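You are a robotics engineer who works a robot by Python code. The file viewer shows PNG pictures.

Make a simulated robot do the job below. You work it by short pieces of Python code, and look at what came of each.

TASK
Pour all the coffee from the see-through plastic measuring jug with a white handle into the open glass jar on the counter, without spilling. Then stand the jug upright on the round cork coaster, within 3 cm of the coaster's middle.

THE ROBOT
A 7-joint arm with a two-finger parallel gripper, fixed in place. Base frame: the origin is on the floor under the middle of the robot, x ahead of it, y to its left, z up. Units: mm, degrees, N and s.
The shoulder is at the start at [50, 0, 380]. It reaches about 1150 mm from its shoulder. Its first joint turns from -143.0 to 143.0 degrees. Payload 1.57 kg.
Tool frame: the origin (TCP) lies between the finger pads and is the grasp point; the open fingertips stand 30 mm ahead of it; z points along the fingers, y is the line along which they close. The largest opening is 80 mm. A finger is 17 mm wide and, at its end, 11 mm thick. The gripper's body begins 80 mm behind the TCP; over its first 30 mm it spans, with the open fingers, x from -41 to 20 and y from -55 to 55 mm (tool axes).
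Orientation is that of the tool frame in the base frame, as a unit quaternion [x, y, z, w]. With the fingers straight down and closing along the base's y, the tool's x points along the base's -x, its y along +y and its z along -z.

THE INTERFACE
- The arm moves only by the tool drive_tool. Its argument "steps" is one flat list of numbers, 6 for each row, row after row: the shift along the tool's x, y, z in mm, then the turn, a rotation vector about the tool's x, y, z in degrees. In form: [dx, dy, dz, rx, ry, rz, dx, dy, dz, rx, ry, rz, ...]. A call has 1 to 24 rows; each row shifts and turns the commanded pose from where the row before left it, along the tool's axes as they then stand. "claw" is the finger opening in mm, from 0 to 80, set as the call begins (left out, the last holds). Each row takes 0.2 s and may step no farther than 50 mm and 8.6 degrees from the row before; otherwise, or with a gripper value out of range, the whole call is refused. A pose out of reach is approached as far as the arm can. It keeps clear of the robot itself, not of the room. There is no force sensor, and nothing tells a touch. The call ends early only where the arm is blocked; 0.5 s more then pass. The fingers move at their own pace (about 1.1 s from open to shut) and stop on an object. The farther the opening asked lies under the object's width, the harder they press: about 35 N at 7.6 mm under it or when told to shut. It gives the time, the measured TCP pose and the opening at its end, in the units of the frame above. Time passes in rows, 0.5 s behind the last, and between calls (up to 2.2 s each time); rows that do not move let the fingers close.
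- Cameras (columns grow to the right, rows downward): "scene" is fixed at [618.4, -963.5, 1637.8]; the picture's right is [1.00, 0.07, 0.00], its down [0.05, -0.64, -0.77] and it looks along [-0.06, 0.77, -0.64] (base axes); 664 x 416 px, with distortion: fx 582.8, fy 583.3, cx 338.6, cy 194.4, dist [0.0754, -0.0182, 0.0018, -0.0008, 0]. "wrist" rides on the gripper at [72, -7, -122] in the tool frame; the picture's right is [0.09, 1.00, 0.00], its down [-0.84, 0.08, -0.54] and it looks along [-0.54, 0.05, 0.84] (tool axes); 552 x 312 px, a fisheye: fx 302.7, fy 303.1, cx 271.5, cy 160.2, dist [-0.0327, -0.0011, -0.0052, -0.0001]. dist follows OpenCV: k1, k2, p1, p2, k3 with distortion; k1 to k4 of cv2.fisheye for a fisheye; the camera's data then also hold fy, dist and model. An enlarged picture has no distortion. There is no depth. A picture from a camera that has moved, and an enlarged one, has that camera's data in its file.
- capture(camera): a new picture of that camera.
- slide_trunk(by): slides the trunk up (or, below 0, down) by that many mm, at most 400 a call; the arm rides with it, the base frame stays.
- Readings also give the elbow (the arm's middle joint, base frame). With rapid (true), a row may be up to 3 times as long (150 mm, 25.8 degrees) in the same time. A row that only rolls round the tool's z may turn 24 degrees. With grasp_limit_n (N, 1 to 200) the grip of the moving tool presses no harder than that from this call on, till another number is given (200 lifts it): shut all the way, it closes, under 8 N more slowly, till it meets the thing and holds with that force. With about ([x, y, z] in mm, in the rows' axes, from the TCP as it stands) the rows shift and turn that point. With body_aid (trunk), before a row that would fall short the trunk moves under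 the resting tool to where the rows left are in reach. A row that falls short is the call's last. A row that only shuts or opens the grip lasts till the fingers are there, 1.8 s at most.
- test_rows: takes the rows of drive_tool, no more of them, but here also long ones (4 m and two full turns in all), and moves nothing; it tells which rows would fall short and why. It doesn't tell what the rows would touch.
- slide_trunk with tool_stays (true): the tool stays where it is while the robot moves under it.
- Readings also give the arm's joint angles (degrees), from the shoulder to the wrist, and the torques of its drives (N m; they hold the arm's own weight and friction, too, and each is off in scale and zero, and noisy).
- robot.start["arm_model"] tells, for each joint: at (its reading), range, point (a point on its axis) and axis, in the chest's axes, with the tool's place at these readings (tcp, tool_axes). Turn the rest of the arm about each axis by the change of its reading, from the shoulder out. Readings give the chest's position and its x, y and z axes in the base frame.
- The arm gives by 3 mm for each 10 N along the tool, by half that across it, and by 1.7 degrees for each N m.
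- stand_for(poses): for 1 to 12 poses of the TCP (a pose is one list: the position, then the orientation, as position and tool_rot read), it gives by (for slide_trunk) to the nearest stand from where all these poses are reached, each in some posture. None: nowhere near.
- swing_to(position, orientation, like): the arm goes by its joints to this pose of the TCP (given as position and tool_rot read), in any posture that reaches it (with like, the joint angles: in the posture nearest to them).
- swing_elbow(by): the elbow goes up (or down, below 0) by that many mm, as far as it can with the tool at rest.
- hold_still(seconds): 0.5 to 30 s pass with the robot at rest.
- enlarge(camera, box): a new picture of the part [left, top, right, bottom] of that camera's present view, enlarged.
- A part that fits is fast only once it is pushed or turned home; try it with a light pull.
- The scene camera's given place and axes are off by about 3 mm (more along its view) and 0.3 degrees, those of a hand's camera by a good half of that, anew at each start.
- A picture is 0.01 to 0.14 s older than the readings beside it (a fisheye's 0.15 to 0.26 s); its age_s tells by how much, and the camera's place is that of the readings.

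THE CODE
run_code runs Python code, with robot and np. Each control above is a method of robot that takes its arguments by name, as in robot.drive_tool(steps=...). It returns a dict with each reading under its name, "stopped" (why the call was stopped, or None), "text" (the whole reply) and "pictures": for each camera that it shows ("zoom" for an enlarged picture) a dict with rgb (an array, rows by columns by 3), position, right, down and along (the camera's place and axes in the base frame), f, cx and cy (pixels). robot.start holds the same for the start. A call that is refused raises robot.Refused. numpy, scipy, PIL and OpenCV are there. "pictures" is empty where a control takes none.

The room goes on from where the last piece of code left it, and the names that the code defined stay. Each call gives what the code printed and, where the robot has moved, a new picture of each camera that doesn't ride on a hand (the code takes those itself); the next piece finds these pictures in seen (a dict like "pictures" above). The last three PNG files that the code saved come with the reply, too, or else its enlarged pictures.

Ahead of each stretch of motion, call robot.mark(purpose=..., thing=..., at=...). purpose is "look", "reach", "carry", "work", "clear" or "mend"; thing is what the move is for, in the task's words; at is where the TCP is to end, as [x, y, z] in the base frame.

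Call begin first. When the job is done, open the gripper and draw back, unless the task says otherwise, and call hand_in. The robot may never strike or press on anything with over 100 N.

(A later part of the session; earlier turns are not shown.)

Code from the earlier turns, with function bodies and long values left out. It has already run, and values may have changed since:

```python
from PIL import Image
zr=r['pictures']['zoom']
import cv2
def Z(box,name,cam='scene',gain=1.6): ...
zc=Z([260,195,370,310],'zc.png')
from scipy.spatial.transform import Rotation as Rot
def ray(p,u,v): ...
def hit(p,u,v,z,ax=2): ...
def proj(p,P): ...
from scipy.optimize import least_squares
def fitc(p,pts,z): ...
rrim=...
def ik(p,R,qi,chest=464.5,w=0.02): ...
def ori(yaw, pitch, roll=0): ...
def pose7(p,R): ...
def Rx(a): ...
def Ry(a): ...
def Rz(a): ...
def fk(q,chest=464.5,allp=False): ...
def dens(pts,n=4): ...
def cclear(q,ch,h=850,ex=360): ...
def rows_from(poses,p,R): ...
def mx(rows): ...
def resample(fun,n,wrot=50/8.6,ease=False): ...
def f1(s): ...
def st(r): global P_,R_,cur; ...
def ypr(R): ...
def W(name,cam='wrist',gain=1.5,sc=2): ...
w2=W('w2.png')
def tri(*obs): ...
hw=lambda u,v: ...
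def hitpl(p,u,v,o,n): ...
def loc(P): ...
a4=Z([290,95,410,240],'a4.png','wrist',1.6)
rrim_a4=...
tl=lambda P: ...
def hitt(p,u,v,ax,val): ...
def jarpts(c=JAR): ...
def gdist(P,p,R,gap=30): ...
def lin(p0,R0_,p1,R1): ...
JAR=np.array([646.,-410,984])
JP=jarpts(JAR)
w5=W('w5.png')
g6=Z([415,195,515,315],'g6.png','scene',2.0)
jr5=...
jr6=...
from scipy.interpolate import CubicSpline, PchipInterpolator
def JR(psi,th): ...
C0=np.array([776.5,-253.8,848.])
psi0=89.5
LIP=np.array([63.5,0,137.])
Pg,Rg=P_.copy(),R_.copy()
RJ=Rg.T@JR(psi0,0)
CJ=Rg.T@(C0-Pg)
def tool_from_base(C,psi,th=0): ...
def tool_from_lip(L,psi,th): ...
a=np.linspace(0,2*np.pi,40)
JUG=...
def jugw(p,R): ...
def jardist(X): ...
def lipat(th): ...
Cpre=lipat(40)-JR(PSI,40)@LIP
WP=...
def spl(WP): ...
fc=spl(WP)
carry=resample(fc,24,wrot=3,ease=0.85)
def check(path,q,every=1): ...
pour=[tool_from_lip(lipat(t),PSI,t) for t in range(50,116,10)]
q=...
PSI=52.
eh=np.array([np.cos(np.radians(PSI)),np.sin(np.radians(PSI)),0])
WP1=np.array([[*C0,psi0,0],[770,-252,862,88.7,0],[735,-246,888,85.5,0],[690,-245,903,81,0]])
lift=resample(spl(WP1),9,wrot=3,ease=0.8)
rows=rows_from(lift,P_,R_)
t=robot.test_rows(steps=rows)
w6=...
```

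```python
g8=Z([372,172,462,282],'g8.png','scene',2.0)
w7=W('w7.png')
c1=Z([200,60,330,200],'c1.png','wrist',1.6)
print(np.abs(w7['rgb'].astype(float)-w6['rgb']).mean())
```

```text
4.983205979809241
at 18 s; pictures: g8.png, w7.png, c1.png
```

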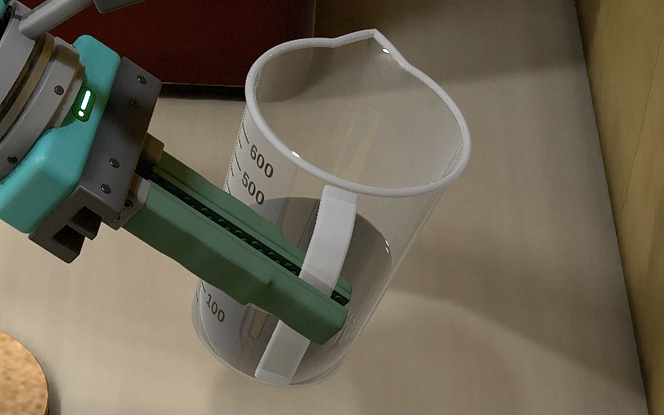

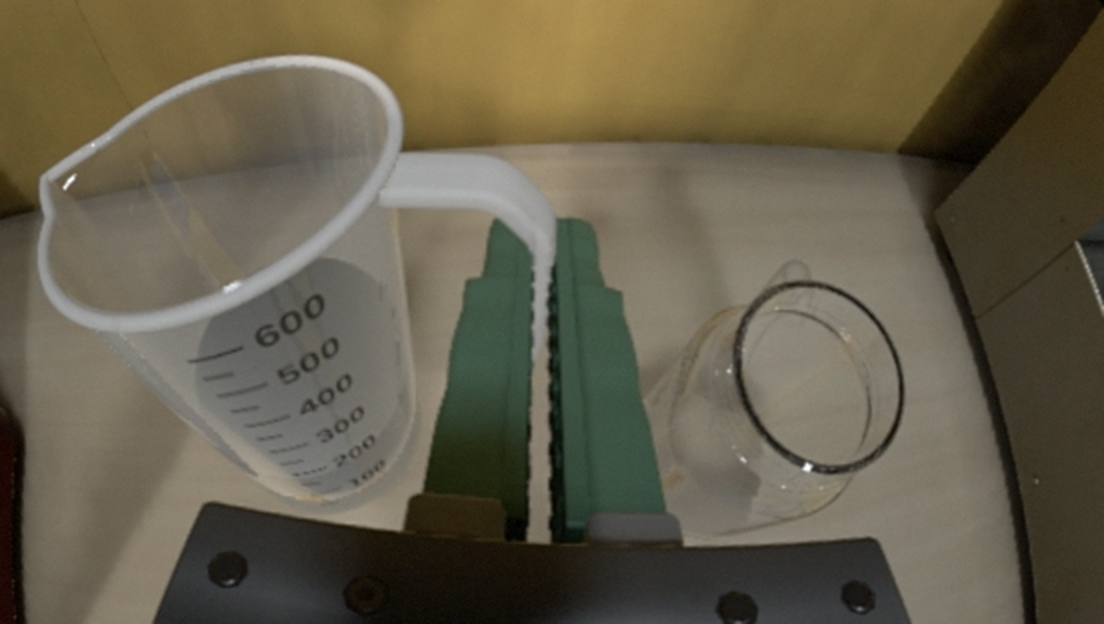

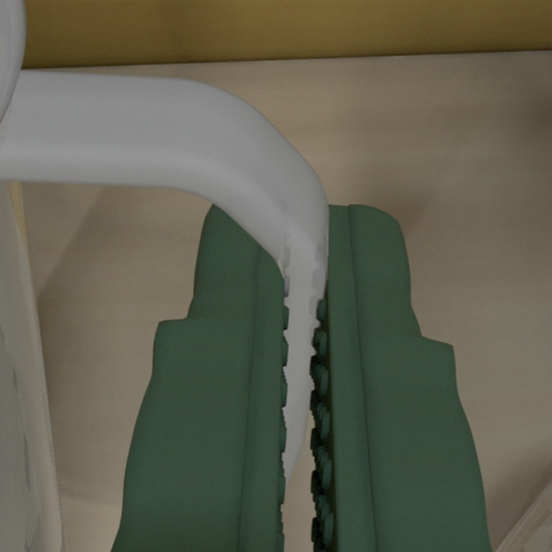

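```python
def corr(p,kind):
    p=dict(p)
    if kind=='s': p['position']=p['position']+np.array([-4.8,1.0,0])
    else: p['position']=p['position']-2.4*p['down']
    return p
RIMR=47.9; RIMZ=137.5; TIP=np.array([62.3,0,RIMZ])
def fitjug(views,C,RJw,prior=0.0):
    # views: (picture, rim points, {local point:pixel})
    def f(x):
        R=Rot.from_rotvec(x[3:]/100).as_matrix()@RJw; c=C+x[:3]; out=[]
        cc=c+R@[0,0,RIMZ]; a=np.linspace(0,2*np.pi,720); ring=cc+np.c_[np.cos(a),np.sin(a),0*a]@R.T*RIMR
        for p,rim,pts in views:
            for u,v in rim:
                d=ray(p,u,v); V=ring-p['position']; E=V-np.outer(V@d,d); i=np.argmin((E**2).sum(1))
                tg=np.cross(R[:,2],ring[i]-cc); nn=np.cross(d,tg); nn/=np.linalg.norm(nn); out.append(E[i]@nn)
            for L,(u,v) in pts:
                d=ray(p,u,v); V=c+R@np.array(L)-p['position']; out+=list(1.5*(V-(V@d)*d))
        return np.r_[out,prior*x]
    s=least_squares(f,np.zeros(6),diff_step=None,x_scale=1.0,jac='3-point')
    return C+s.x[:3],Rot.from_rotvec(s.x[3:]/100).as_matrix()@RJw,np.sqrt((s.fun**2).mean())
def desc(C,R):
    u=R[:,2]; e=R[:,0]; psi=np.degrees(np.arctan2(-R[0,1],R[1,1]))
    M=Rz(np.radians(psi)).T@R
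    return 'base %s lip %s psi %.1f tilt %.1f side %.1f'%(C.round(1),(C+R@LIP).round(1),psi,np.degrees(np.arctan2(-M[2,0],M[2,2])),np.degrees(np.arcsin(R[2,1])))
Cb,Rb,er=fitjug([(corr(w5,'w'),jr5,[(TIP,hw(24,185))]),(corr(g6,'s'),jr6,[(TIP,(343,41))])],C0,JR(psi0,0)); print('at grip',desc(Cb,Rb),er)
jr7=[hw(*x) for x in [(130,122),(180,90),(240,67),(300,61),(350,70),(385,95),(397,130),(385,170),(350,215),(290,264),(220,300),(150,320),(100,321),(60,298),(45,260)]]
jr8=[(251,95),(256,70),(275,52),(305,43),(425,80),(455,112),(467,145),(455,174),(420,191),(375,191),(330,179),(290,154),(262,124)]
Cn=P_+R_@CJ; Rn=R_@RJ
for v in ([0],[1],[0,1]):
    V=[(corr(w7,'w'),jr7,[(TIP,hw(46,180))]),(corr(g8,'s'),jr8,[(TIP,(375,33))])]
    C1,R1,er=fitjug([V[i] for i in v],Cn,Rn); print(v,desc(C1,R1),er)
print('expected',desc(Cn,Rn))
print('handle centre in tool: before',Rg.T@(Cb+Rb@[-82,0,103]-Pg),'now',tl(C1+R1@[-82,0,103]))
print('rotation in tool',np.degrees(Rot.from_matrix((R_.T@R1)@(Rg.T@Rb).T).as_rotvec()))
jar7=[hw(*x) for x in [(738,360),(745,320),(770,293),(805,284),(850,298),(885,335),(901,385),(893,430),(865,461),(825,470),(780,452),(750,410)]]
for z in (980,983,986): print(z,fitc(corr(w7,'w'),jar7,z),fitc(corr(zr,'s'),rrim,z)[0],fitc(corr(a4,'w'),rrim_a4,z)[0])
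```

```text
at grip base [ 778.6 -251.9  847.8] lip [ 777.2 -189.2  985.2] psi 89.4 tilt -0.3 side -0.9 0.5532325979849412
[0] base [ 664.5 -245.7  901.6] lip [ 704.5 -179.8 1031.4] psi 80.6 tilt 3.4 side 12.5 0.16611021714801638
[1] base [ 666.7 -239.2  894.7] lip [ 707.6 -174.6 1024.9] psi 80.3 tilt 3.0 side 12.7 0.11616779017677879
[0, 1] base [ 667.9 -244.2  898.7] lip [ 706.5 -179.  1029.4] psi 80.7 tilt 3.0 side 11.9 0.6305620427134899
expected base [ 689.7 -247.6  901.7] lip [ 699.9 -183.2 1037.9] psi 81.0 tilt 0.7 side 0.0
handle centre in tool: before [ 2.57  1.08 17.09] now [ 0.96 -1.73 17.36]
rotation in tool [ -1.24 -12.78  -2.35]
980 (array([ 647.94, -412.35,   31.29]), np.float64(0.5915764552003502)) [ 647.99 -407.63   30.93] [ 650.01 -412.34   31.4 ]
983 (array([ 647.06, -410.31,   30.69]), np.float64(0.5803225599553521)) [ 647.84 -410.16   30.79] [ 647.32 -410.9    30.91]
986 (array([ 646.18, -408.27,   30.1 ]), np.float64(0.5690686649114483)) [ 647.68 -412.69   30.65] [ 644.62 -409.46   30.43]
at 18 s; pictures: none, as the robot has not moved
```

```python
JAR=np.array([647.4,-410.4,983.]); JP=jarpts(JAR)
RJ=R_.T@R1; CJ=R_.T@(C1-P_)
def JR3(psi,th,sd): return Rz(np.radians(psi))@Rx(np.radians(sd))@Ry(np.radians(th))
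def tool_from_base(C,psi,th=0,sd=0):
    R=JR3(psi,th,sd)@RJ.T; return np.array(C,float)-R@CJ,R
def ang3(R):
    a=Rot.from_matrix(R).as_euler('ZXY',degrees=True); return a[0],a[2],a[1]
def spl(WP):
    d=np.r_[0,np.cumsum(np.linalg.norm(np.diff(WP[:,:3],axis=0),axis=1)+2.5*np.abs(np.diff(WP[:,4])))]; d/=d[-1]
    c=PchipInterpolator(d,WP); return lambda s:tool_from_base(c(s)[:3],*c(s)[3:])
Lpre=lipat(40)+[0,0,3]
Cpre=Lpre-JR(PSI,40)@LIP; print(Cpre,ang3(R1))
WP=np.array([[*C1,*ang3(R1)],[610,-255,915,74,2,6],[545,-320,922,63,2,0],[525,-415,925,55,9,0],[*Cpre,PSI,40,0]])
carry=resample(spl(WP),24,wrot=4,ease=0.85)
q=check(carry,np.array(cur['joint angles']),2)
pour=[tool_from_lip(lipat(t),PSI,t) for t in range(50,116,10)]
q=check(pour,q)
rows=rows_from(carry,P_,R_); print(mx(rows))
print(robot.test_rows(steps=rows_from(carry[1::2]+pour,P_,R_))['text'])
```

```text
[ 554.62 -529.16  945.87] (np.float64(80.73140884082252), np.float64(2.9900899341784255), np.float64(11.916221814568644))
0 [ 658. -322. 1013.] [-10.  32.  -0.] [ 48.   8.  -5.   9.  36.  22. 152.] e0.0 ctr221 jug-jar 41 grip-jar 36 ymin -330 zmin 892
2 [ 642. -323. 1017.] [-11.  31.  -0.] [ 48.   7.  -4.  11.  37.  21. 150.] e0.0 ctr237 jug-jar 37 grip-jar 32 ymin -332 zmin 896
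4 [ 616. -326. 1022.] [-13.  29.   0.] [ 48.   5.  -4.  13.  39.  20. 147.] e0.0 ctr256 jug-jar 37 grip-jar 32 ymin -335 zmin 904
6 [ 581. -331. 1027.] [-16.  26.   1.] [ 49.   3.  -3.  16.  40.  18. 145.] e0.0 ctr255 jug-jar 44 grip-jar 45 ymin -342 zmin 911
8 [ 540. -346. 1030.] [-21.  23.   1.] [ 50.   1.  -2.  19.  40.  16. 141.] e0.0 ctr250 jug-jar 58 grip-jar 70 ymin -358 zmin 916
10 [ 502. -373. 1032.] [-26.  21.   1.] [ 52.  -1.  -1.  20.  40.  14. 139.] e0.0 ctr245 jug-jar 53 grip-jar 94 ymin -388 zmin 920
12 [ 479. -416. 1036.] [-32.  21.  -1.] [ 56.  -0.  -1.  20.  39.  13. 141.] e0.0 ctr249 jug-jar 37 grip-jar 108 ymin -433 zmin 921
14 [ 474. -462. 1046.] [-38.  20.  -7.] [ 60.   1.  -3.  18.  36.  14. 142.] e0.0 ctr257 jug-jar 31 grip-jar 124 ymin -483 zmin 919
16 [ 490. -496. 1061.] [-43.  20. -18.] [ 63.   3.  -5.  15.  31.  14. 143.] e0.0 ctr270 jug-jar 32 grip-jar 134 ymin -524 zmin 919
18 [ 511. -509. 1072.] [-47.  18. -27.] [ 65.   5.  -8.  13.  26.  14. 143.] e0.0 ctr259 jug-jar 30 grip-jar 135 ymin -546 zmin 919
20 [ 530. -514. 1079.] [-50.  17. -34.] [ 66.   6.  -9.  11.  22.  14. 144.] e0.0 ctr244 jug-jar 23 grip-jar 132 ymin -556 zmin 920
22 [ 542. -515. 1082.] [-51.  16. -38.] [ 66.   6. -10.  10.  20.  14. 144.] e0.0 ctr235 jug-jar 17 grip-jar 129 ymin -560 zmin 921
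23 [ 545. -515. 1083.] [-51.  16. -39.] [ 66.   6. -11.  10.  19.  14. 145.] e0.0 ctr233 jug-jar 16 grip-jar 128 ymin -562 zmin 921
0 [ 555. -501. 1097.] [-54.  14. -49.] [ 67.   6. -13.  10.  15.  14. 142.] e0.0 ctr224 jug-jar 13 grip-jar 127 ymin -565 zmin 934
1 [ 568. -486. 1113.] [-56.  11. -59.] [ 67.   6. -14.   9.  10.  14. 140.] e0.0 ctr216 jug-jar 13 grip-jar 126 ymin -564 zmin 953
2 [ 581. -468. 1127.] [-57.   8. -69.] [ 68.   6. -16.   8.   5.  14. 138.] e0.0 ctr207 jug-jar 12 grip-jar 126 ymin -561 zmin 975
3 [ 596. -449. 1138.] [-58.   4. -78.] [ 68.   6. -18.   8.   1.  14. 135.] e0.0 ctr197 jug-jar 12 grip-jar 127 ymin -556 zmin 996
4 [ 613. -428. 1145.] [-59.   1. -88.] [ 69.   6. -20.   7.  -3.  14. 132.] e0.0 ctr187 jug-jar 11 grip-jar 125 ymin -547 zmin 995
5 [ 630. -406. 1148.] [-58.  -3. -97.] [ 70.   5. -22.   7.  -6.  13. 129.] e0.0 ctr177 jug-jar 12 grip-jar 123 ymin -536 zmin 996
6 [ 647. -384. 1146.] [ -58.   -6. -106.] [ 71.   5. -24.   8.  -9.  12. 127.] e0.0 ctr165 jug-jar 12 grip-jar 120 ymin -523 zmin 996
(24, np.float64(24.5), np.float64(5.21))
every row is in reach
at 18 s; pictures: scene
```

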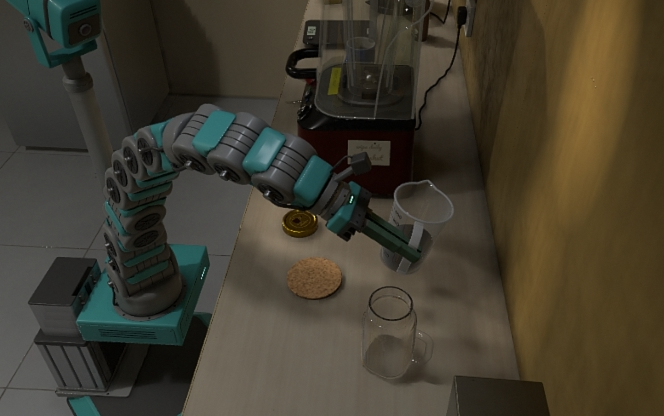

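```python
robot.mark(purpose='carry',thing='measuring jug',at=list(map(float,carry[-1][0])))
st(robot.drive_tool(steps=rows))
w8=W('w8.png'); g9=Z([295,250,435,400],'g9.png','scene',2.0)
print(desc(P_+R_@CJ,R_@RJ))
```

```text
None 23.7 [ 544.5 -513.7 1079.8] ypr [-50.89  16.18 -38.97] gap 3.7 q [70.0, 5.9, -12.4, 10.1, 23.8, 14.6, 143.7] tq [0.22, -16.14, 7.88, -9.9, -0.07, -2.91, 0.11] ch 572.7
base [ 554.7 -527.5  943. ] lip [ 638.6 -419.9 1007.8] psi 52.1 tilt 39.7 side 0.0
at 24 s; pictures: scene, w8.png, g9.png
```

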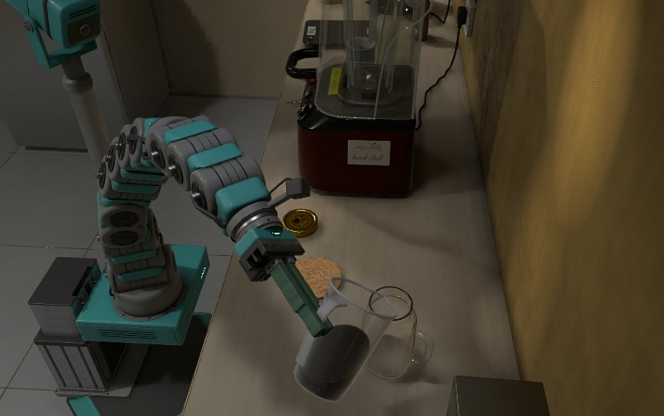

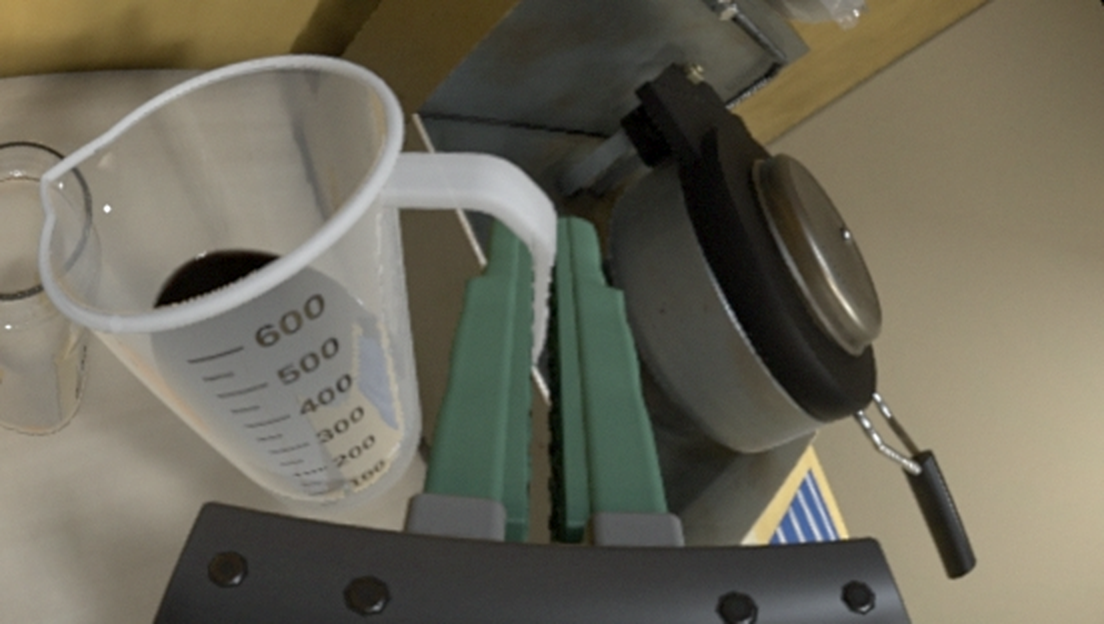

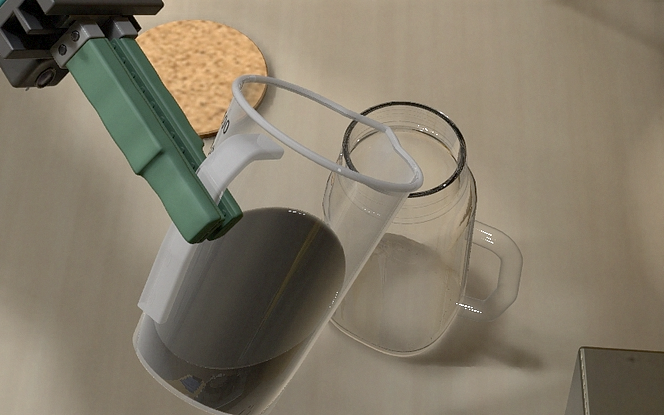

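```python
Cn=P_+R_@CJ; Rn=R_@RJ
print('pred tip scene',proj(corr(g9,'s'),Cn+Rn@TIP),'wrist',proj(corr(w8,'w'),Cn+Rn@TIP)*2+.5)
print('tip tri',tri((corr(g9,'s'),388,129),(corr(w8,'w'),*hw(46,180))))
jr9=[(236,85),(245,77),(270,81),(305,94),(340,111),(410,165),(419,180),(405,188),(370,181),(330,166),(290,143),(255,116)]
C2,R2,er=fitjug([(corr(w8,'w'),jr7,[(TIP,hw(46,180))]),(corr(g9,'s'),jr9,[(TIP,(388,129))])],Cn,Rn); print(desc(C2,R2),er)
a=np.linspace(0,2*np.pi,40); ring=JAR+30.8*np.c_[np.cos(a),np.sin(a),0*a]
def over(p,name,sets,sc=1):
    im=(255*np.clip((p['rgb']/255.)*1.8,0,1)**0.8).astype(np.uint8); im=cv2.resize(im,None,fx=sc,fy=sc,interpolation=cv2.INTER_CUBIC)
    for X,c in sets:
        for u,v in proj(p,X): cv2.circle(im,(int(round((u+.5)*sc-.5)),int(round((v+.5)*sc-.5))),2,c,-1)
    Image.fromarray(im).save(name)
d1=Z([0,50,110,170],'d1.png','wrist')
over(corr(d1,'w'),'d1.png',[(ring,(255,0,0)),(Cn+Rn@TIP,(0,255,0))])
over(corr(g9,'s'),'g9o.png',[(ring,(255,0,0)),(Cn+Rn@TIP,(0,255,0))],2)
```

```text
pred tip scene [[387.87 128.7 ]] wrist [[ 46.23 183.65]]
tip tri (array([ 638.61, -420.52, 1009.46]), [np.float64(0.5), np.float64(0.5)])
base [ 553.9 -527.5  944.2] lip [ 638.7 -420.3 1008.4] psi 51.9 tilt 40.0 side 0.6 0.7503839304684271
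at 24 s; pictures: d1.png, g9o.png
```

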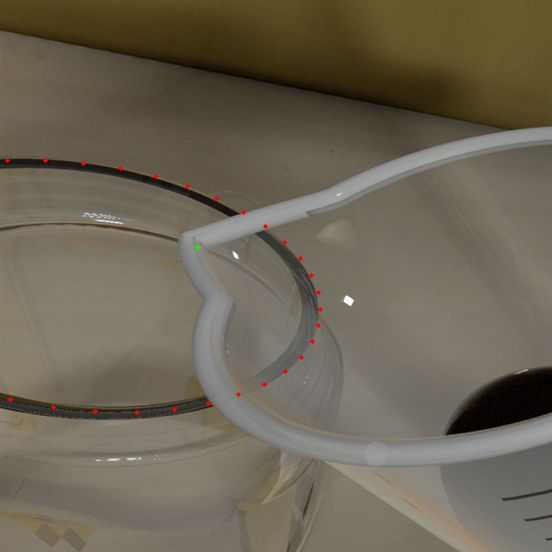

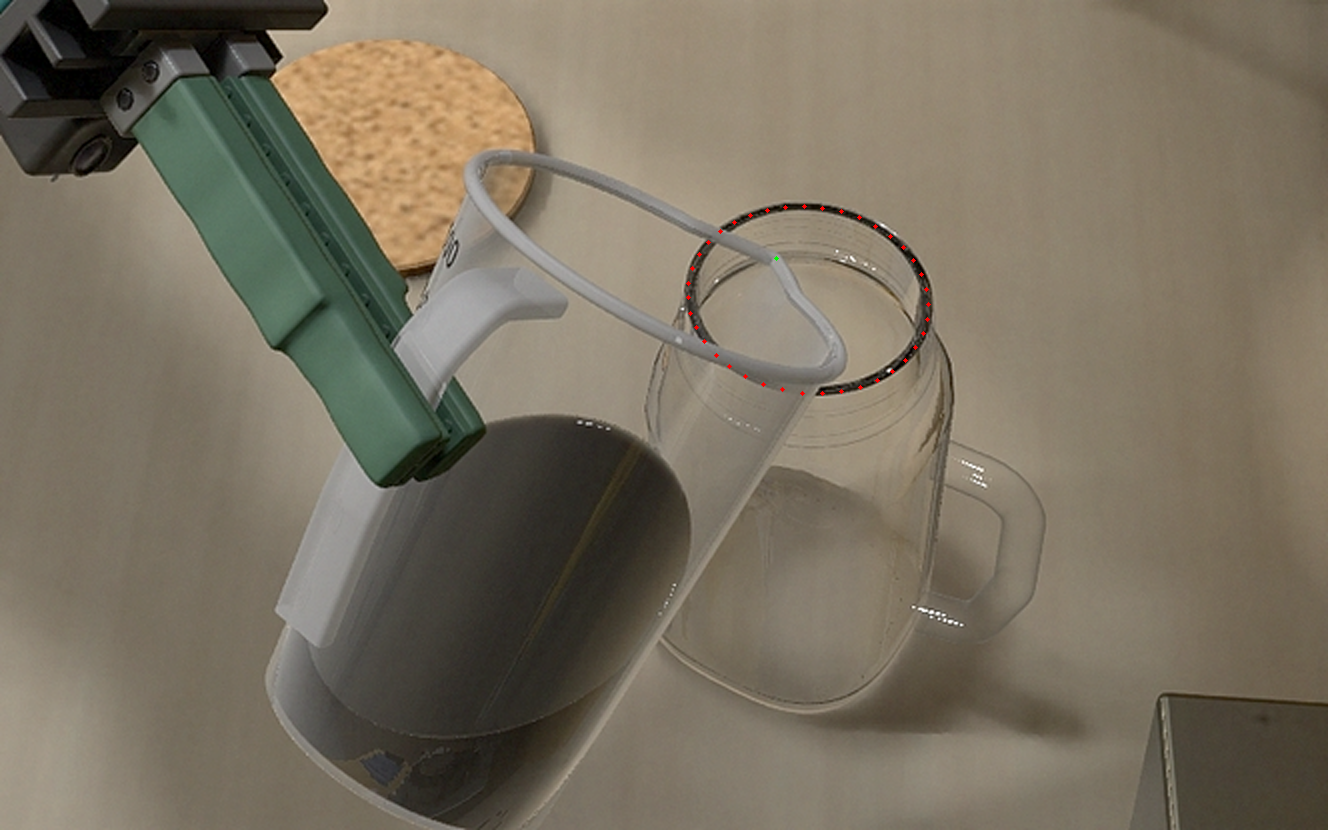

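```python
RJ=R_.T@R2; CJ=R_.T@(C2-P_)
def lipat(th): return JAR+eh*np.interp(th,[40,54,80,110],[-13.5,-9,-8,-3])+[0,0,np.interp(th,[40,54,66,110],[25,17,14,14])]
steps=np.r_[1.2,2.2,2.6,2.4,1.9,1.4,1.0,0.8,[0.7]*16]; ths=40+np.cumsum(steps); print(ths)
path=[tool_from_lip(lipat(t),PSI,t) for t in ths]
print(min(jardist(jugw(p,R)) for p,R in path))
rows=rows_from(path,P_,R_); t=robot.test_rows(steps=rows); print(mx(rows),t['text'])
if 'every row' in t['text']:
    robot.mark(purpose='work',thing='pour the coffee from the measuring jug into the glass jar',at=list(map(float,tool_from_lip(lipat(110),PSI,110)[0])))
    st(robot.drive_tool(steps=rows))
    g10=Z([320,250,450,390],'g10.png','scene',2.0); w9=W('w9.png')
    print(desc(P_+R_@CJ,R_@RJ),lipat(ths[-1]))
```

```text
[41.2 43.4 46.  48.4 50.3 51.7 52.7 53.5 54.2 54.9 55.6 56.3 57.  57.7 58.4 59.1 59.8 60.5 61.2 61.9 62.6 63.3 64.  64.7]
11.06479362584821
(24, np.float64(6.2), np.float64(2.6)) every row is in reach
None 28.7 [ 572.3 -477.6 1117.3] ypr [-56.06   8.8  -63.01] gap 3.7 q [73.9, 5.2, -17.4, 8.3, 16.2, 14.2, 137.4] tq [0.16, -15.96, 10.99, -9.09, -0.6, -2.87, 0.09] ch 572.7
base [ 548.7 -536.5  996.3] lip [ 641.8 -417.6  997.9] psi 52.0 tilt 64.5 side -0.2 [ 642.11 -417.17  997.33]
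at 29 s; pictures: scene, g10.png, w9.png
```

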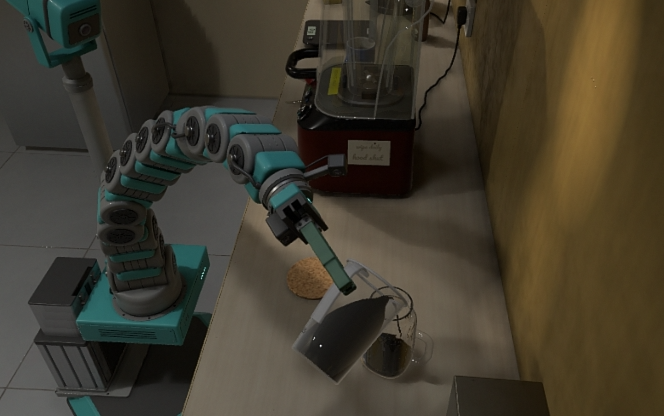

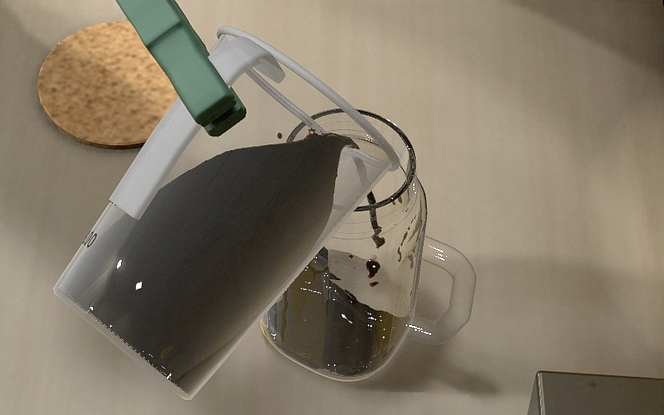

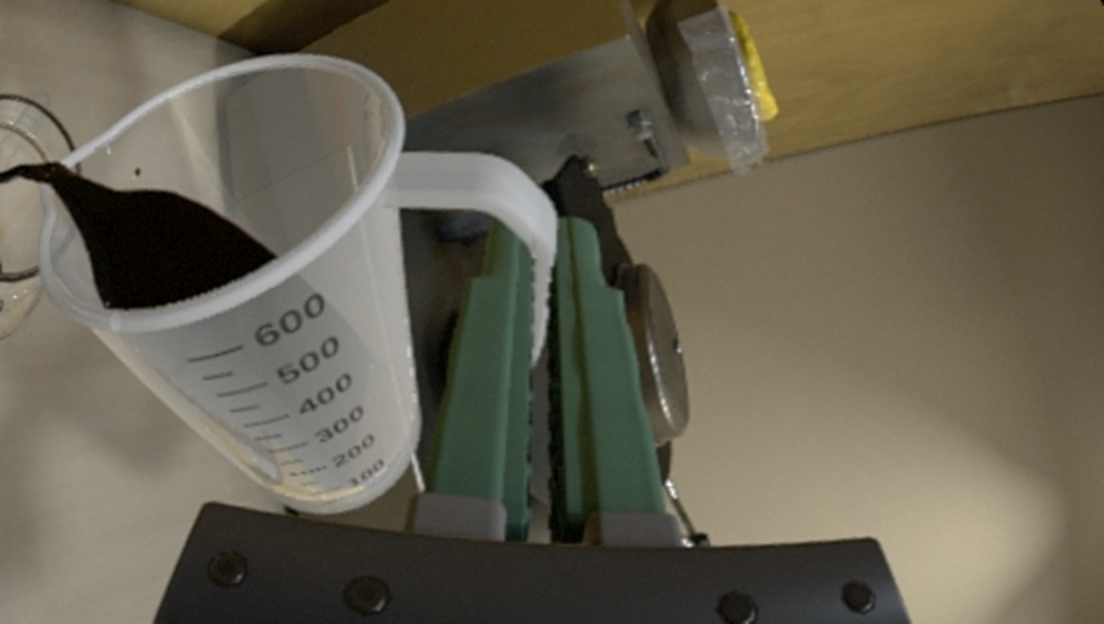

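```python
steps=np.linspace(0.55,0.9,24); ths=64.7+np.cumsum(steps); print(ths[-1])
path=[tool_from_lip(lipat(t),PSI,t) for t in ths]
rows=rows_from(path,P_,R_)
st(robot.drive_tool(steps=rows))
g11=Z([320,250,450,390],'g11.png','scene',2.0); w10=W('w10.png')
print(desc(P_+R_@CJ,R_@RJ),lipat(ths[-1]))
```

```text
82.1
None 37.0 [ 598.7 -445.6 1137.8] ypr [-57.86   3.46 -79.71] gap 3.5 q [76.9, 4.9, -20.7, 6.5, 10.2, 14.5, 132.6] tq [-0.76, -12.65, 10.9, -6.76, -0.76, -1.63, 0.02] ch 572.7
base [ 553.9 -530.4 1040.5] lip [ 642.9 -416.5  996.8] psi 51.9 tilt 82.0 side 0.2 [ 642.69 -416.43  997.  ]
at 38 s; pictures: scene, g11.png, w10.png
```

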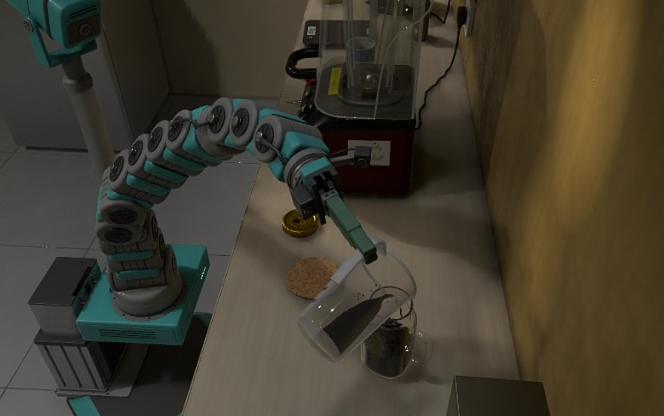

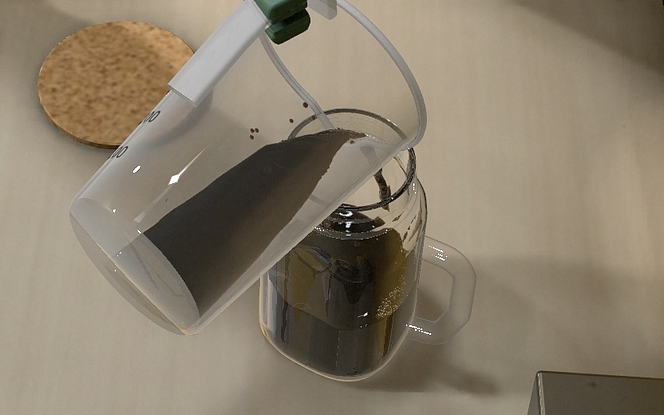

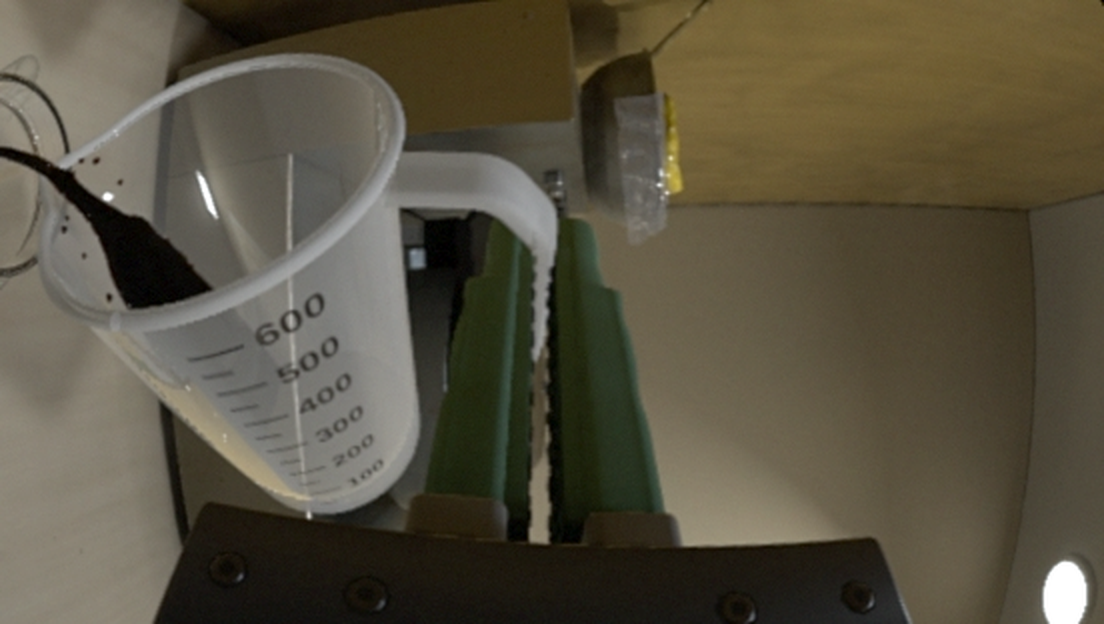

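```python
def lipat(th): return JAR+eh*np.interp(th,[40,54,80,95,112],[-13.5,-9,-8,-9,-6])+[0,0,np.interp(th,[40,54,66,110],[25,17,14,14])]
steps=np.r_[np.linspace(0.5,1.0,10),np.linspace(1.1,2.0,11),1.9,1.6,1.0]; ths=82.1+np.cumsum(steps); print(ths[-1])
path=[tool_from_lip(lipat(t),PSI,t) for t in ths]
print(min(jardist(jugw(p,R)) for p,R in path))
rows=rows_from(path,P_,R_); t=robot.test_rows(steps=rows); print(t['text'])
if 'every row' in t['text']:
    st(robot.drive_tool(steps=rows))
    g12=Z([310,225,460,395],'g12.png','scene',2.0); w11=W('w11.png')
    print(desc(P_+R_@CJ,R_@RJ),lipat(ths[-1]))
```

```text
111.14999999999999
10.50006092323656
every row is in reach
None 46.1 [ 644.2 -384.7 1145.3] ypr [ -56.83   -6.87 -107.34] gap 3.3 q [79.7, 3.0, -26.2, 6.7, 2.9, 11.9, 122.6] tq [-0.85, -9.61, 12.82, -4.64, -0.87, -1.15, 0.0] ch 572.7
base [ 578.2 -498.1 1107.1] lip [ 642.6 -415.9  997.9] psi 52.1 tilt 111.4 side -0.2 [ 643.61 -415.25  997.  ]
at 46 s; pictures: scene, g12.png, w11.png
```

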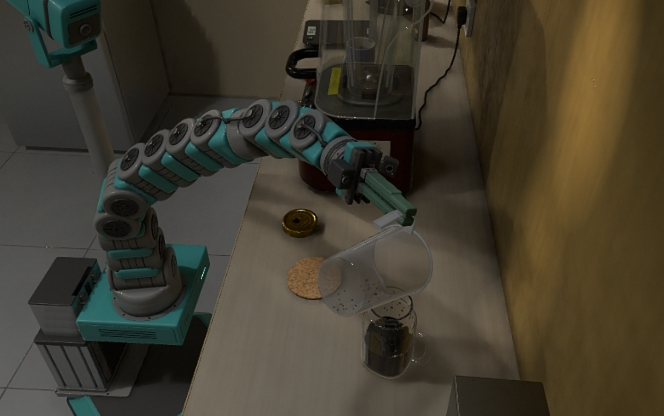

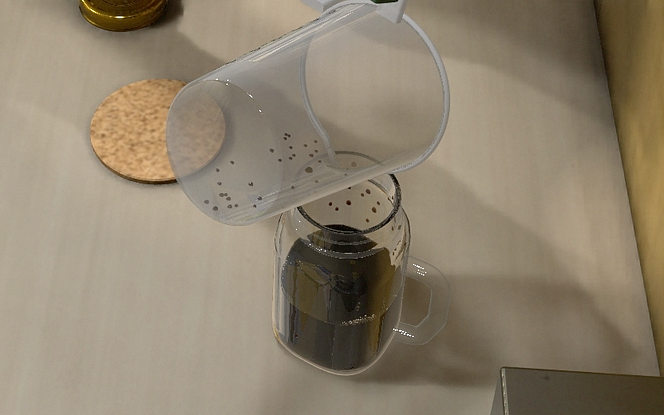

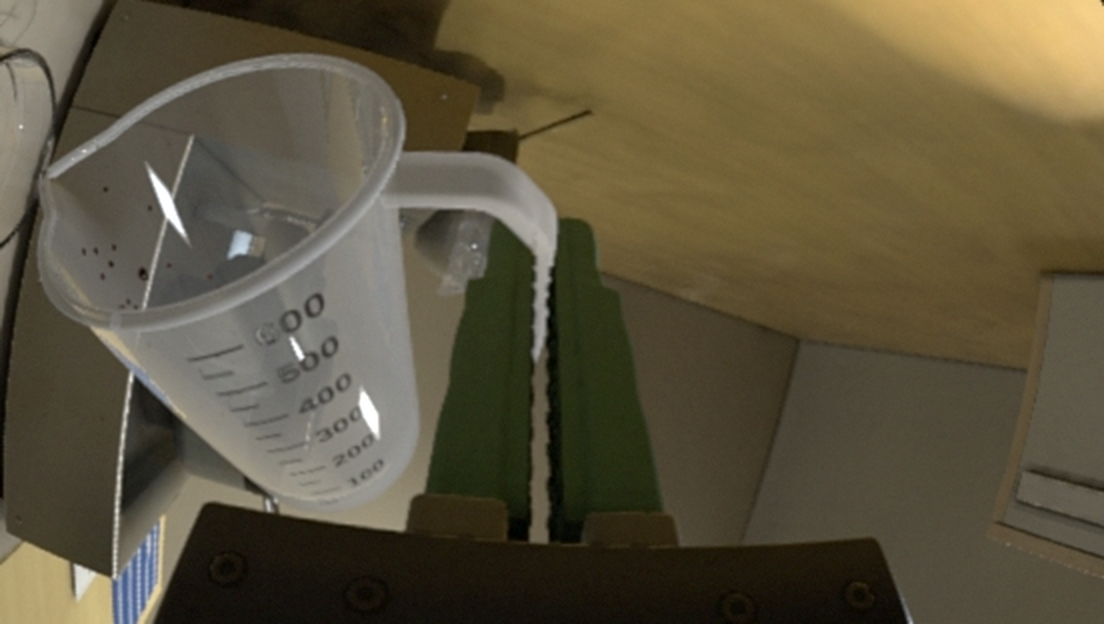

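```python
st(robot.hold_still(seconds=1.5))
g13=Z([310,225,460,395],'g13.png','scene',2.0)
co=[(231,299),(240,266),(270,239),(310,226),(345,224),(390,236),(420,262),(429,296),(415,335),(380,362),(325,373),(275,360),(243,332)]
zcs=corr(zc,'s')
for z in (852,854,856): print(z,fitc(zcs,co,z))
print('thickness',hit(zcs,325,373,854),hitpl(zcs,325,379,hit(zcs,325,373,854),np.array([0,1.,0])))
print('wrist far edge',hit(corr(w2,'w'),*hw(378,514),854))
```

```text
None 47.6 [ 644.4 -384.4 1145.3] ypr [ -56.83   -6.87 -107.34] gap 3.3 q [79.7, 3.0, -26.2, 6.7, 2.9, 11.9, 122.7] tq [-0.07, -9.29, 12.89, -4.12, -0.96, -0.96, 0.03] ch 572.9
852 (array([ 517.21, -249.23,   49.73]), np.float64(0.9846562502284328))
854 (array([ 517.46, -251.04,   49.6 ]), np.float64(0.9821501255536162))
856 (array([ 517.7 , -252.86,   49.48]), np.float64(0.9796440012413328))
thickness [ 520.05 -301.23  854.  ] [ 519.93 -301.23  849.61]
wrist far edge [ 564.38 -251.72  854.  ]
at 48 s; pictures: scene, g13.png
```

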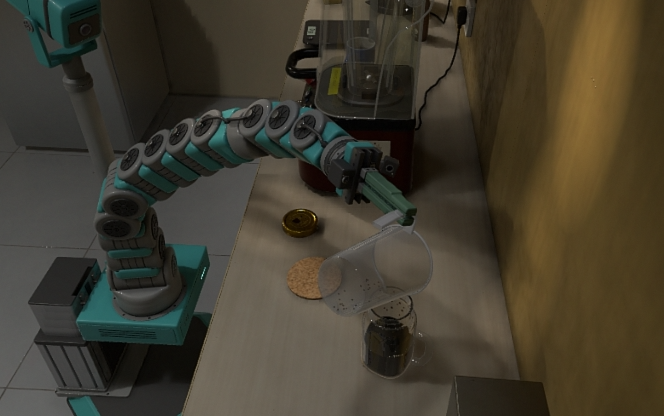

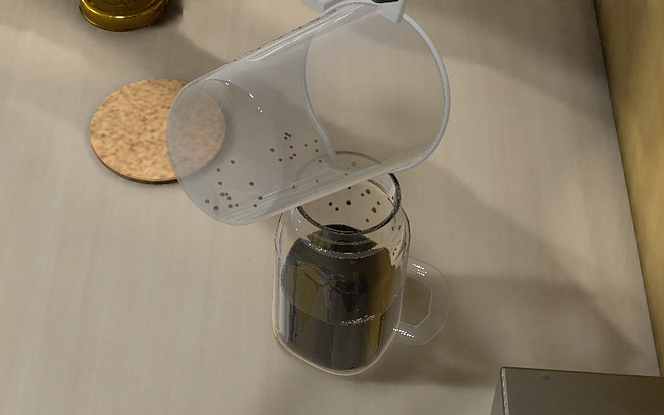

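```python
CO=np.array([516.8,-251.,853.])
Cn=P_+R_@CJ; Rn=R_@RJ
ps,th,sd=ang3(Rn); print(ps,th,sd)
B=lambda L,ps,th:[*(np.array(L)-JR(ps,th)@LIP),ps,th,0]
WP=np.array([[*Cn,ps,th,sd],B(lipat(95)+[0,0,3],52,95),B(lipat(78)+[-3,0,9],52.5,78),B([605,-395,1030],56,45),[513,-385,915,63,11,0],[516,-282,882,67,0,0],[*(CO+[0,0,9]),68,0,0]])
back=resample(spl(WP),24,wrot=5,ease=0.55)
check(back,np.array(cur['joint angles']),2)
rows=rows_from(back,P_,R_); print(mx(rows))
t=robot.test_rows(steps=rows) ; print(t['text'])
```

```text
52.123788506844065 111.41081527816142 -0.18423001937176348
0 [ 640. -391. 1146.] [ -57.   -6. -105.] [ 80.   3. -26.   7.   3.  12. 124.] e0.0 ctr163 jug-jar 12 grip-jar 119 ymin -528 zmin 996
2 [ 628. -406. 1148.] [-58.  -3. -98.] [ 79.   4. -24.   6.   5.  13. 126.] e0.0 ctr172 jug-jar 12 grip-jar 122 ymin -537 zmin 996
4 [ 613. -426. 1148.] [-58.  -0. -89.] [ 78.   5. -22.   6.   7.  14. 129.] e0.0 ctr182 jug-jar 14 grip-jar 127 ymin -547 zmin 998
6 [ 595. -449. 1145.] [-57.   4. -79.] [ 77.   5. -20.   6.  11.  15. 132.] e0.0 ctr195 jug-jar 18 grip-jar 132 ymin -557 zmin 1002
8 [ 570. -466. 1138.] [-55.   8. -67.] [ 76.   5. -18.   7.  18.  15. 133.] e0.0 ctr213 jug-jar 26 grip-jar 144 ymin -557 zmin 986
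10 [ 541. -480. 1126.] [-52.  12. -54.] [ 74.   4. -14.   9.  27.  15. 132.] e0.0 ctr235 jug-jar 36 grip-jar 145 ymin -551 zmin 965
12 [ 514. -491. 1106.] [-46.  15. -40.] [ 71.   4. -11.  12.  35.  15. 130.] e0.0 ctr257 jug-jar 43 grip-jar 144 ymin -538 zmin 946
14 [ 490. -480. 1081.] [-40.  18. -26.] [ 68.   3.  -7.  15.  42.  15. 127.] e0.0 ctr278 jug-jar 42 grip-jar 136 ymin -516 zmin 930
16 [ 474. -448. 1050.] [-33.  19. -13.] [ 64.   1.  -4.  18.  48.  15. 125.] e0.0 ctr259 jug-jar 41 grip-jar 122 ymin -472 zmin 915
18 [ 467. -404. 1017.] [-27.  20.  -2.] [ 60.  -1.  -1.  21.  52.  14. 124.] e0.0 ctr229 jug-jar 59 grip-jar 114 ymin -421 zmin 899
20 [ 467. -363.  995.] [-23.  20.   3.] [ 57.  -2.  -0.  24.  55.  13. 122.] e0.0 ctr208 jug-jar 85 grip-jar 116 ymin -378 zmin 887
22 [ 469. -332.  977.] [-22.  20.   3.] [ 54.  -4.   0.  26.  57.  12. 119.] e0.0 ctr191 jug-jar 106 grip-jar 121 ymin -347 zmin 870
23 [ 470. -322.  969.] [-21.  20.   3.] [ 53.  -4.   0.  26.  58.  12. 118.] e0.0 ctr183 jug-jar 113 grip-jar 122 ymin -336 zmin 862
(24, np.float64(28.6), np.float64(6.96))
every row is in reach
at 48 s; pictures: scene
```

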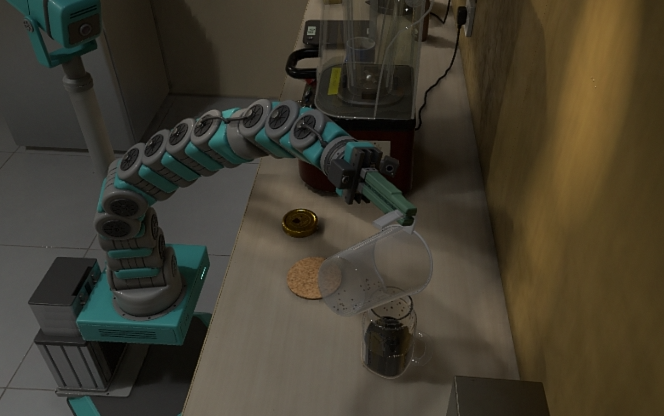

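```python
robot.mark(purpose='carry',thing='measuring jug, to the cork coaster',at=list(map(float,tool_from_base(CO,68)[0])))
st(robot.drive_tool(steps=rows))
Cn=P_+R_@CJ; Rn=R_@RJ; print(desc(Cn,Rn))
g14=Z([255,195,375,310],'g14.png','scene',2.0); w12=W('w12.png'); g15=Z([290,270,460,416],'g15.png','scene',2.0)
```

```text
None 53.4 [ 470.2 -321.6  967.8] ypr [-21.59  19.88   2.96] gap 3.3 q [46.2, -4.2, 5.2, 26.3, 39.0, 9.1, 129.5] tq [-0.76, -9.85, -0.1, -8.43, 0.69, -0.84, 0.06] ch 572.4
base [ 517.9 -251.3  860.8] lip [ 541.5 -192.3  997.7] psi 67.9 tilt 0.0 side -0.2
at 53 s; pictures: scene, g14.png, w12.png, g15.png
```

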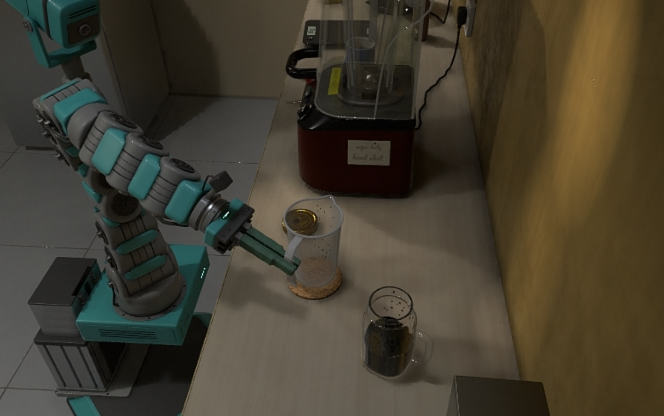

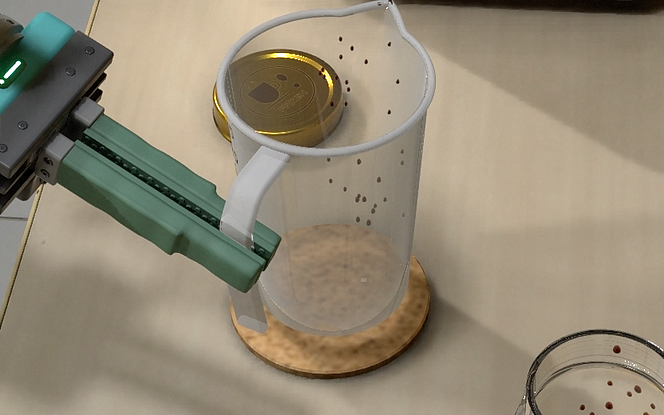

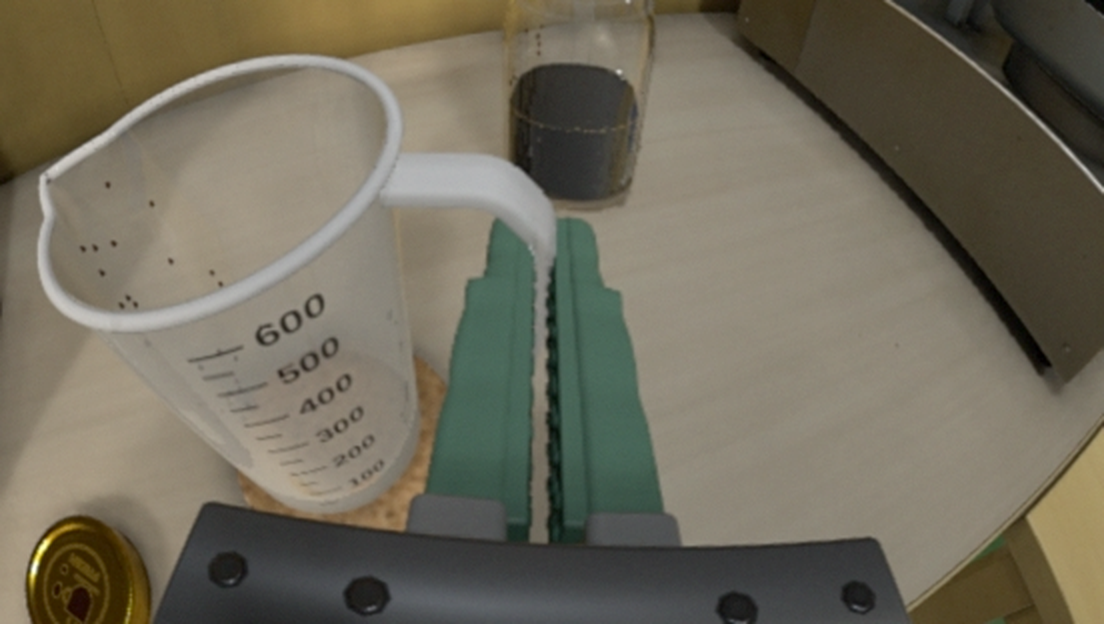

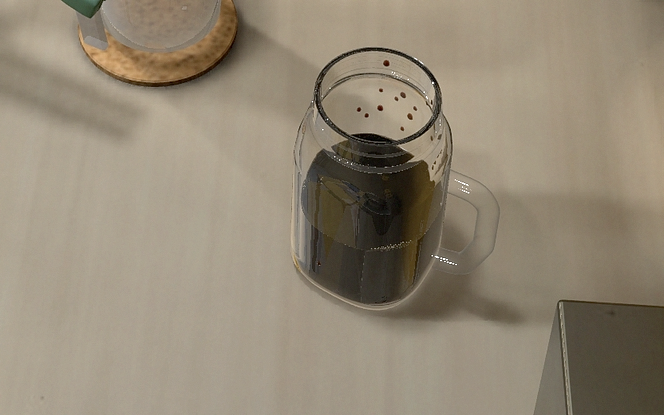

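```python
jr14=[(219,90),(226,58),(255,33),(300,17),(340,12),(412,45),(430,75),(428,105),(402,134),(360,149),(320,152),(270,142),(235,119)]
C3,R3,er=fitjug([(corr(w12,'w'),jr7,[(TIP,hw(46,180))]),(corr(g14,'s'),jr14,[(TIP,(388,3))])],Cn,Rn); print(desc(C3,R3),er)
C4,R4,er=fitjug([(corr(g14,'s'),jr14,[(TIP,(388,3))])],Cn,Rn); print(desc(C4,R4),er)
for z in (856,860,864): print(z,fitc(corr(g14,'s'),[(268,309),(285,324),(310,334),(335,336),(365,330),(390,314),(404,294)],z))
cw=[hw(*x) for x in [(416,356),(432,370),(445,388),(243,480),(245,500)]]
for z in (849,853,857):
    print(z,[np.linalg.norm((hit(corr(w12,'w'),u,v,z)-[*fitc(zcs,co,z)[0][:2],z])).round(1) for u,v in cw],fitc(zcs,co,z)[0])
lidw=[hw(*x) for x in [(28,580),(40,540),(72,518),(105,535),(130,580)]]
```

```text
base [ 519.9 -252.3  861.4] lip [ 543.  -192.7  998.2] psi 68.2 tilt 0.2 side -0.3 1.0020016989540905
base [ 515.6 -257.8  863.9] lip [ 543.2 -196.8  999.3] psi 68.3 tilt 1.4 side 1.3 0.4690074223023349
856 (array([ 517.82, -243.  ,   36.73]), np.float64(0.20006444350661212))
860 (array([ 518.31, -246.68,   36.54]), np.float64(0.1990408341379606))
864 (array([ 518.8 , -250.37,   36.35]), np.float64(0.19801722482726092))
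849 [np.float64(59.5), np.float64(58.8), np.float64(57.8), np.float64(43.4), np.float64(45.5)] [ 516.85 -246.5    49.92]
853 [np.float64(54.5), np.float64(54.0), np.float64(53.3), np.float64(45.9), np.float64(48.3)] [ 517.34 -250.13   49.67]
857 [np.float64(49.5), np.float64(49.2), np.float64(48.9), np.float64(48.4), np.float64(51.1)] [ 517.83 -253.76   49.41]
at 53 s; pictures: none, as the robot has not moved
```

```python
tgt=P_+[-1,-0.8,-7.5]
robot.mark(purpose='carry',thing='measuring jug, onto the cork coaster',at=list(map(float,tgt)))
path=resample(lin(P_,R_,tgt,R_),4,ease=0.5)
st(robot.drive_tool(steps=rows_from(path,P_,R_)))
g16=Z([255,195,375,310],'g16.png','scene',2.0); w13=W('w13.png')
print(desc(P_+R_@CJ,R_@RJ))
```

```text
None 54.5 [ 468.5 -321.2  961.3] ypr [-21.59  19.88   2.96] gap 3.3 q [46.0, -4.2, 5.9, 26.7, 38.6, 8.6, 128.4] tq [0.2, -8.86, -0.93, -7.46, 0.62, -0.93, 0.1] ch 572.4
base [ 516.2 -250.9  854.3] lip [ 539.8 -191.9  991.2] psi 67.9 tilt 0.0 side -0.2
at 55 s; pictures: scene, g16.png, w13.png
```

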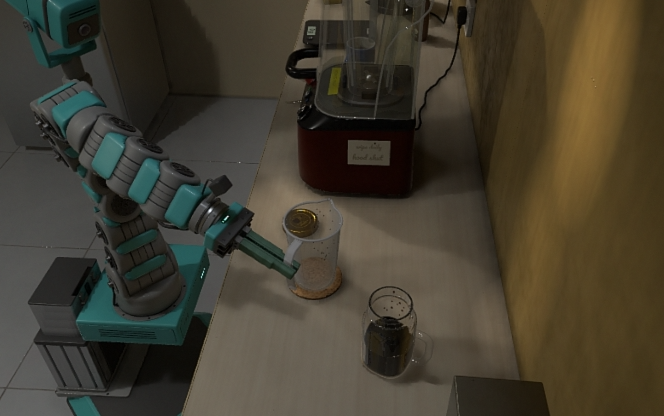

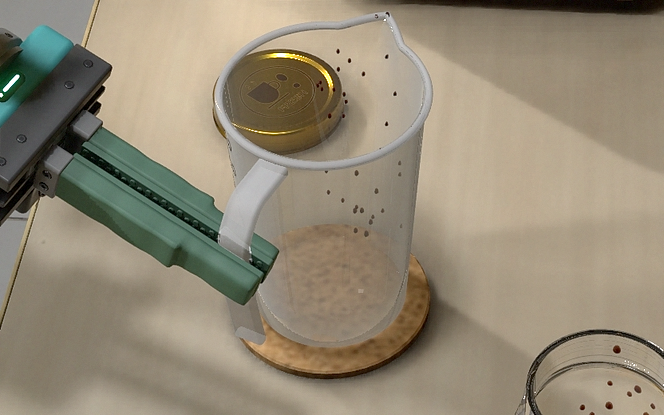

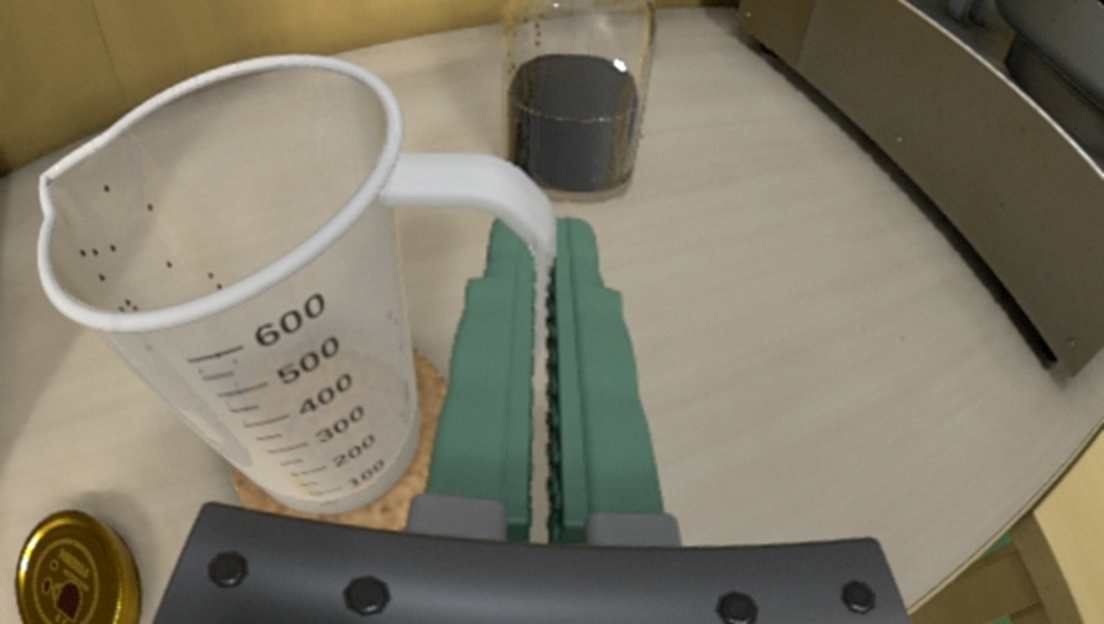

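```python
tgt=P_+[0,0,-2.2]
robot.mark(purpose='carry',thing='measuring jug, onto the cork coaster',at=list(map(float,tgt)))
st(robot.drive_tool(steps=rows_from([(tgt,R_)],P_,R_)))
robot.mark(purpose='clear',thing='measuring jug',at=list(map(float,P_-130*R_[:,2]+[0,0,40])))
st(robot.drive_tool(steps=[0,0,0,0,0,0],claw=24))
g17=Z([255,195,375,310],'g17.png','scene',2.0); w14=W('w14.png')
```

```text
None 55.0 [ 468.9 -321.9  960.1] ypr [-21.62  19.61   3.25] gap 3.3 q [45.9, -4.3, 6.2, 26.9, 38.6, 8.4, 128.2] tq [-1.14, -4.1, -1.85, -0.08, 0.26, 1.67, 0.0] ch 572.5
None 55.7 [ 470.8 -321.5  958.6] ypr [-21.32  20.05   3.05] gap 24.2 q [46.0, -4.2, 6.1, 26.8, 38.4, 8.7, 128.1] tq [-0.34, -7.97, -0.76, -6.45, 0.52, -0.51, 0.03] ch 572.4
at 56 s; pictures: scene, g17.png, w14.png
```

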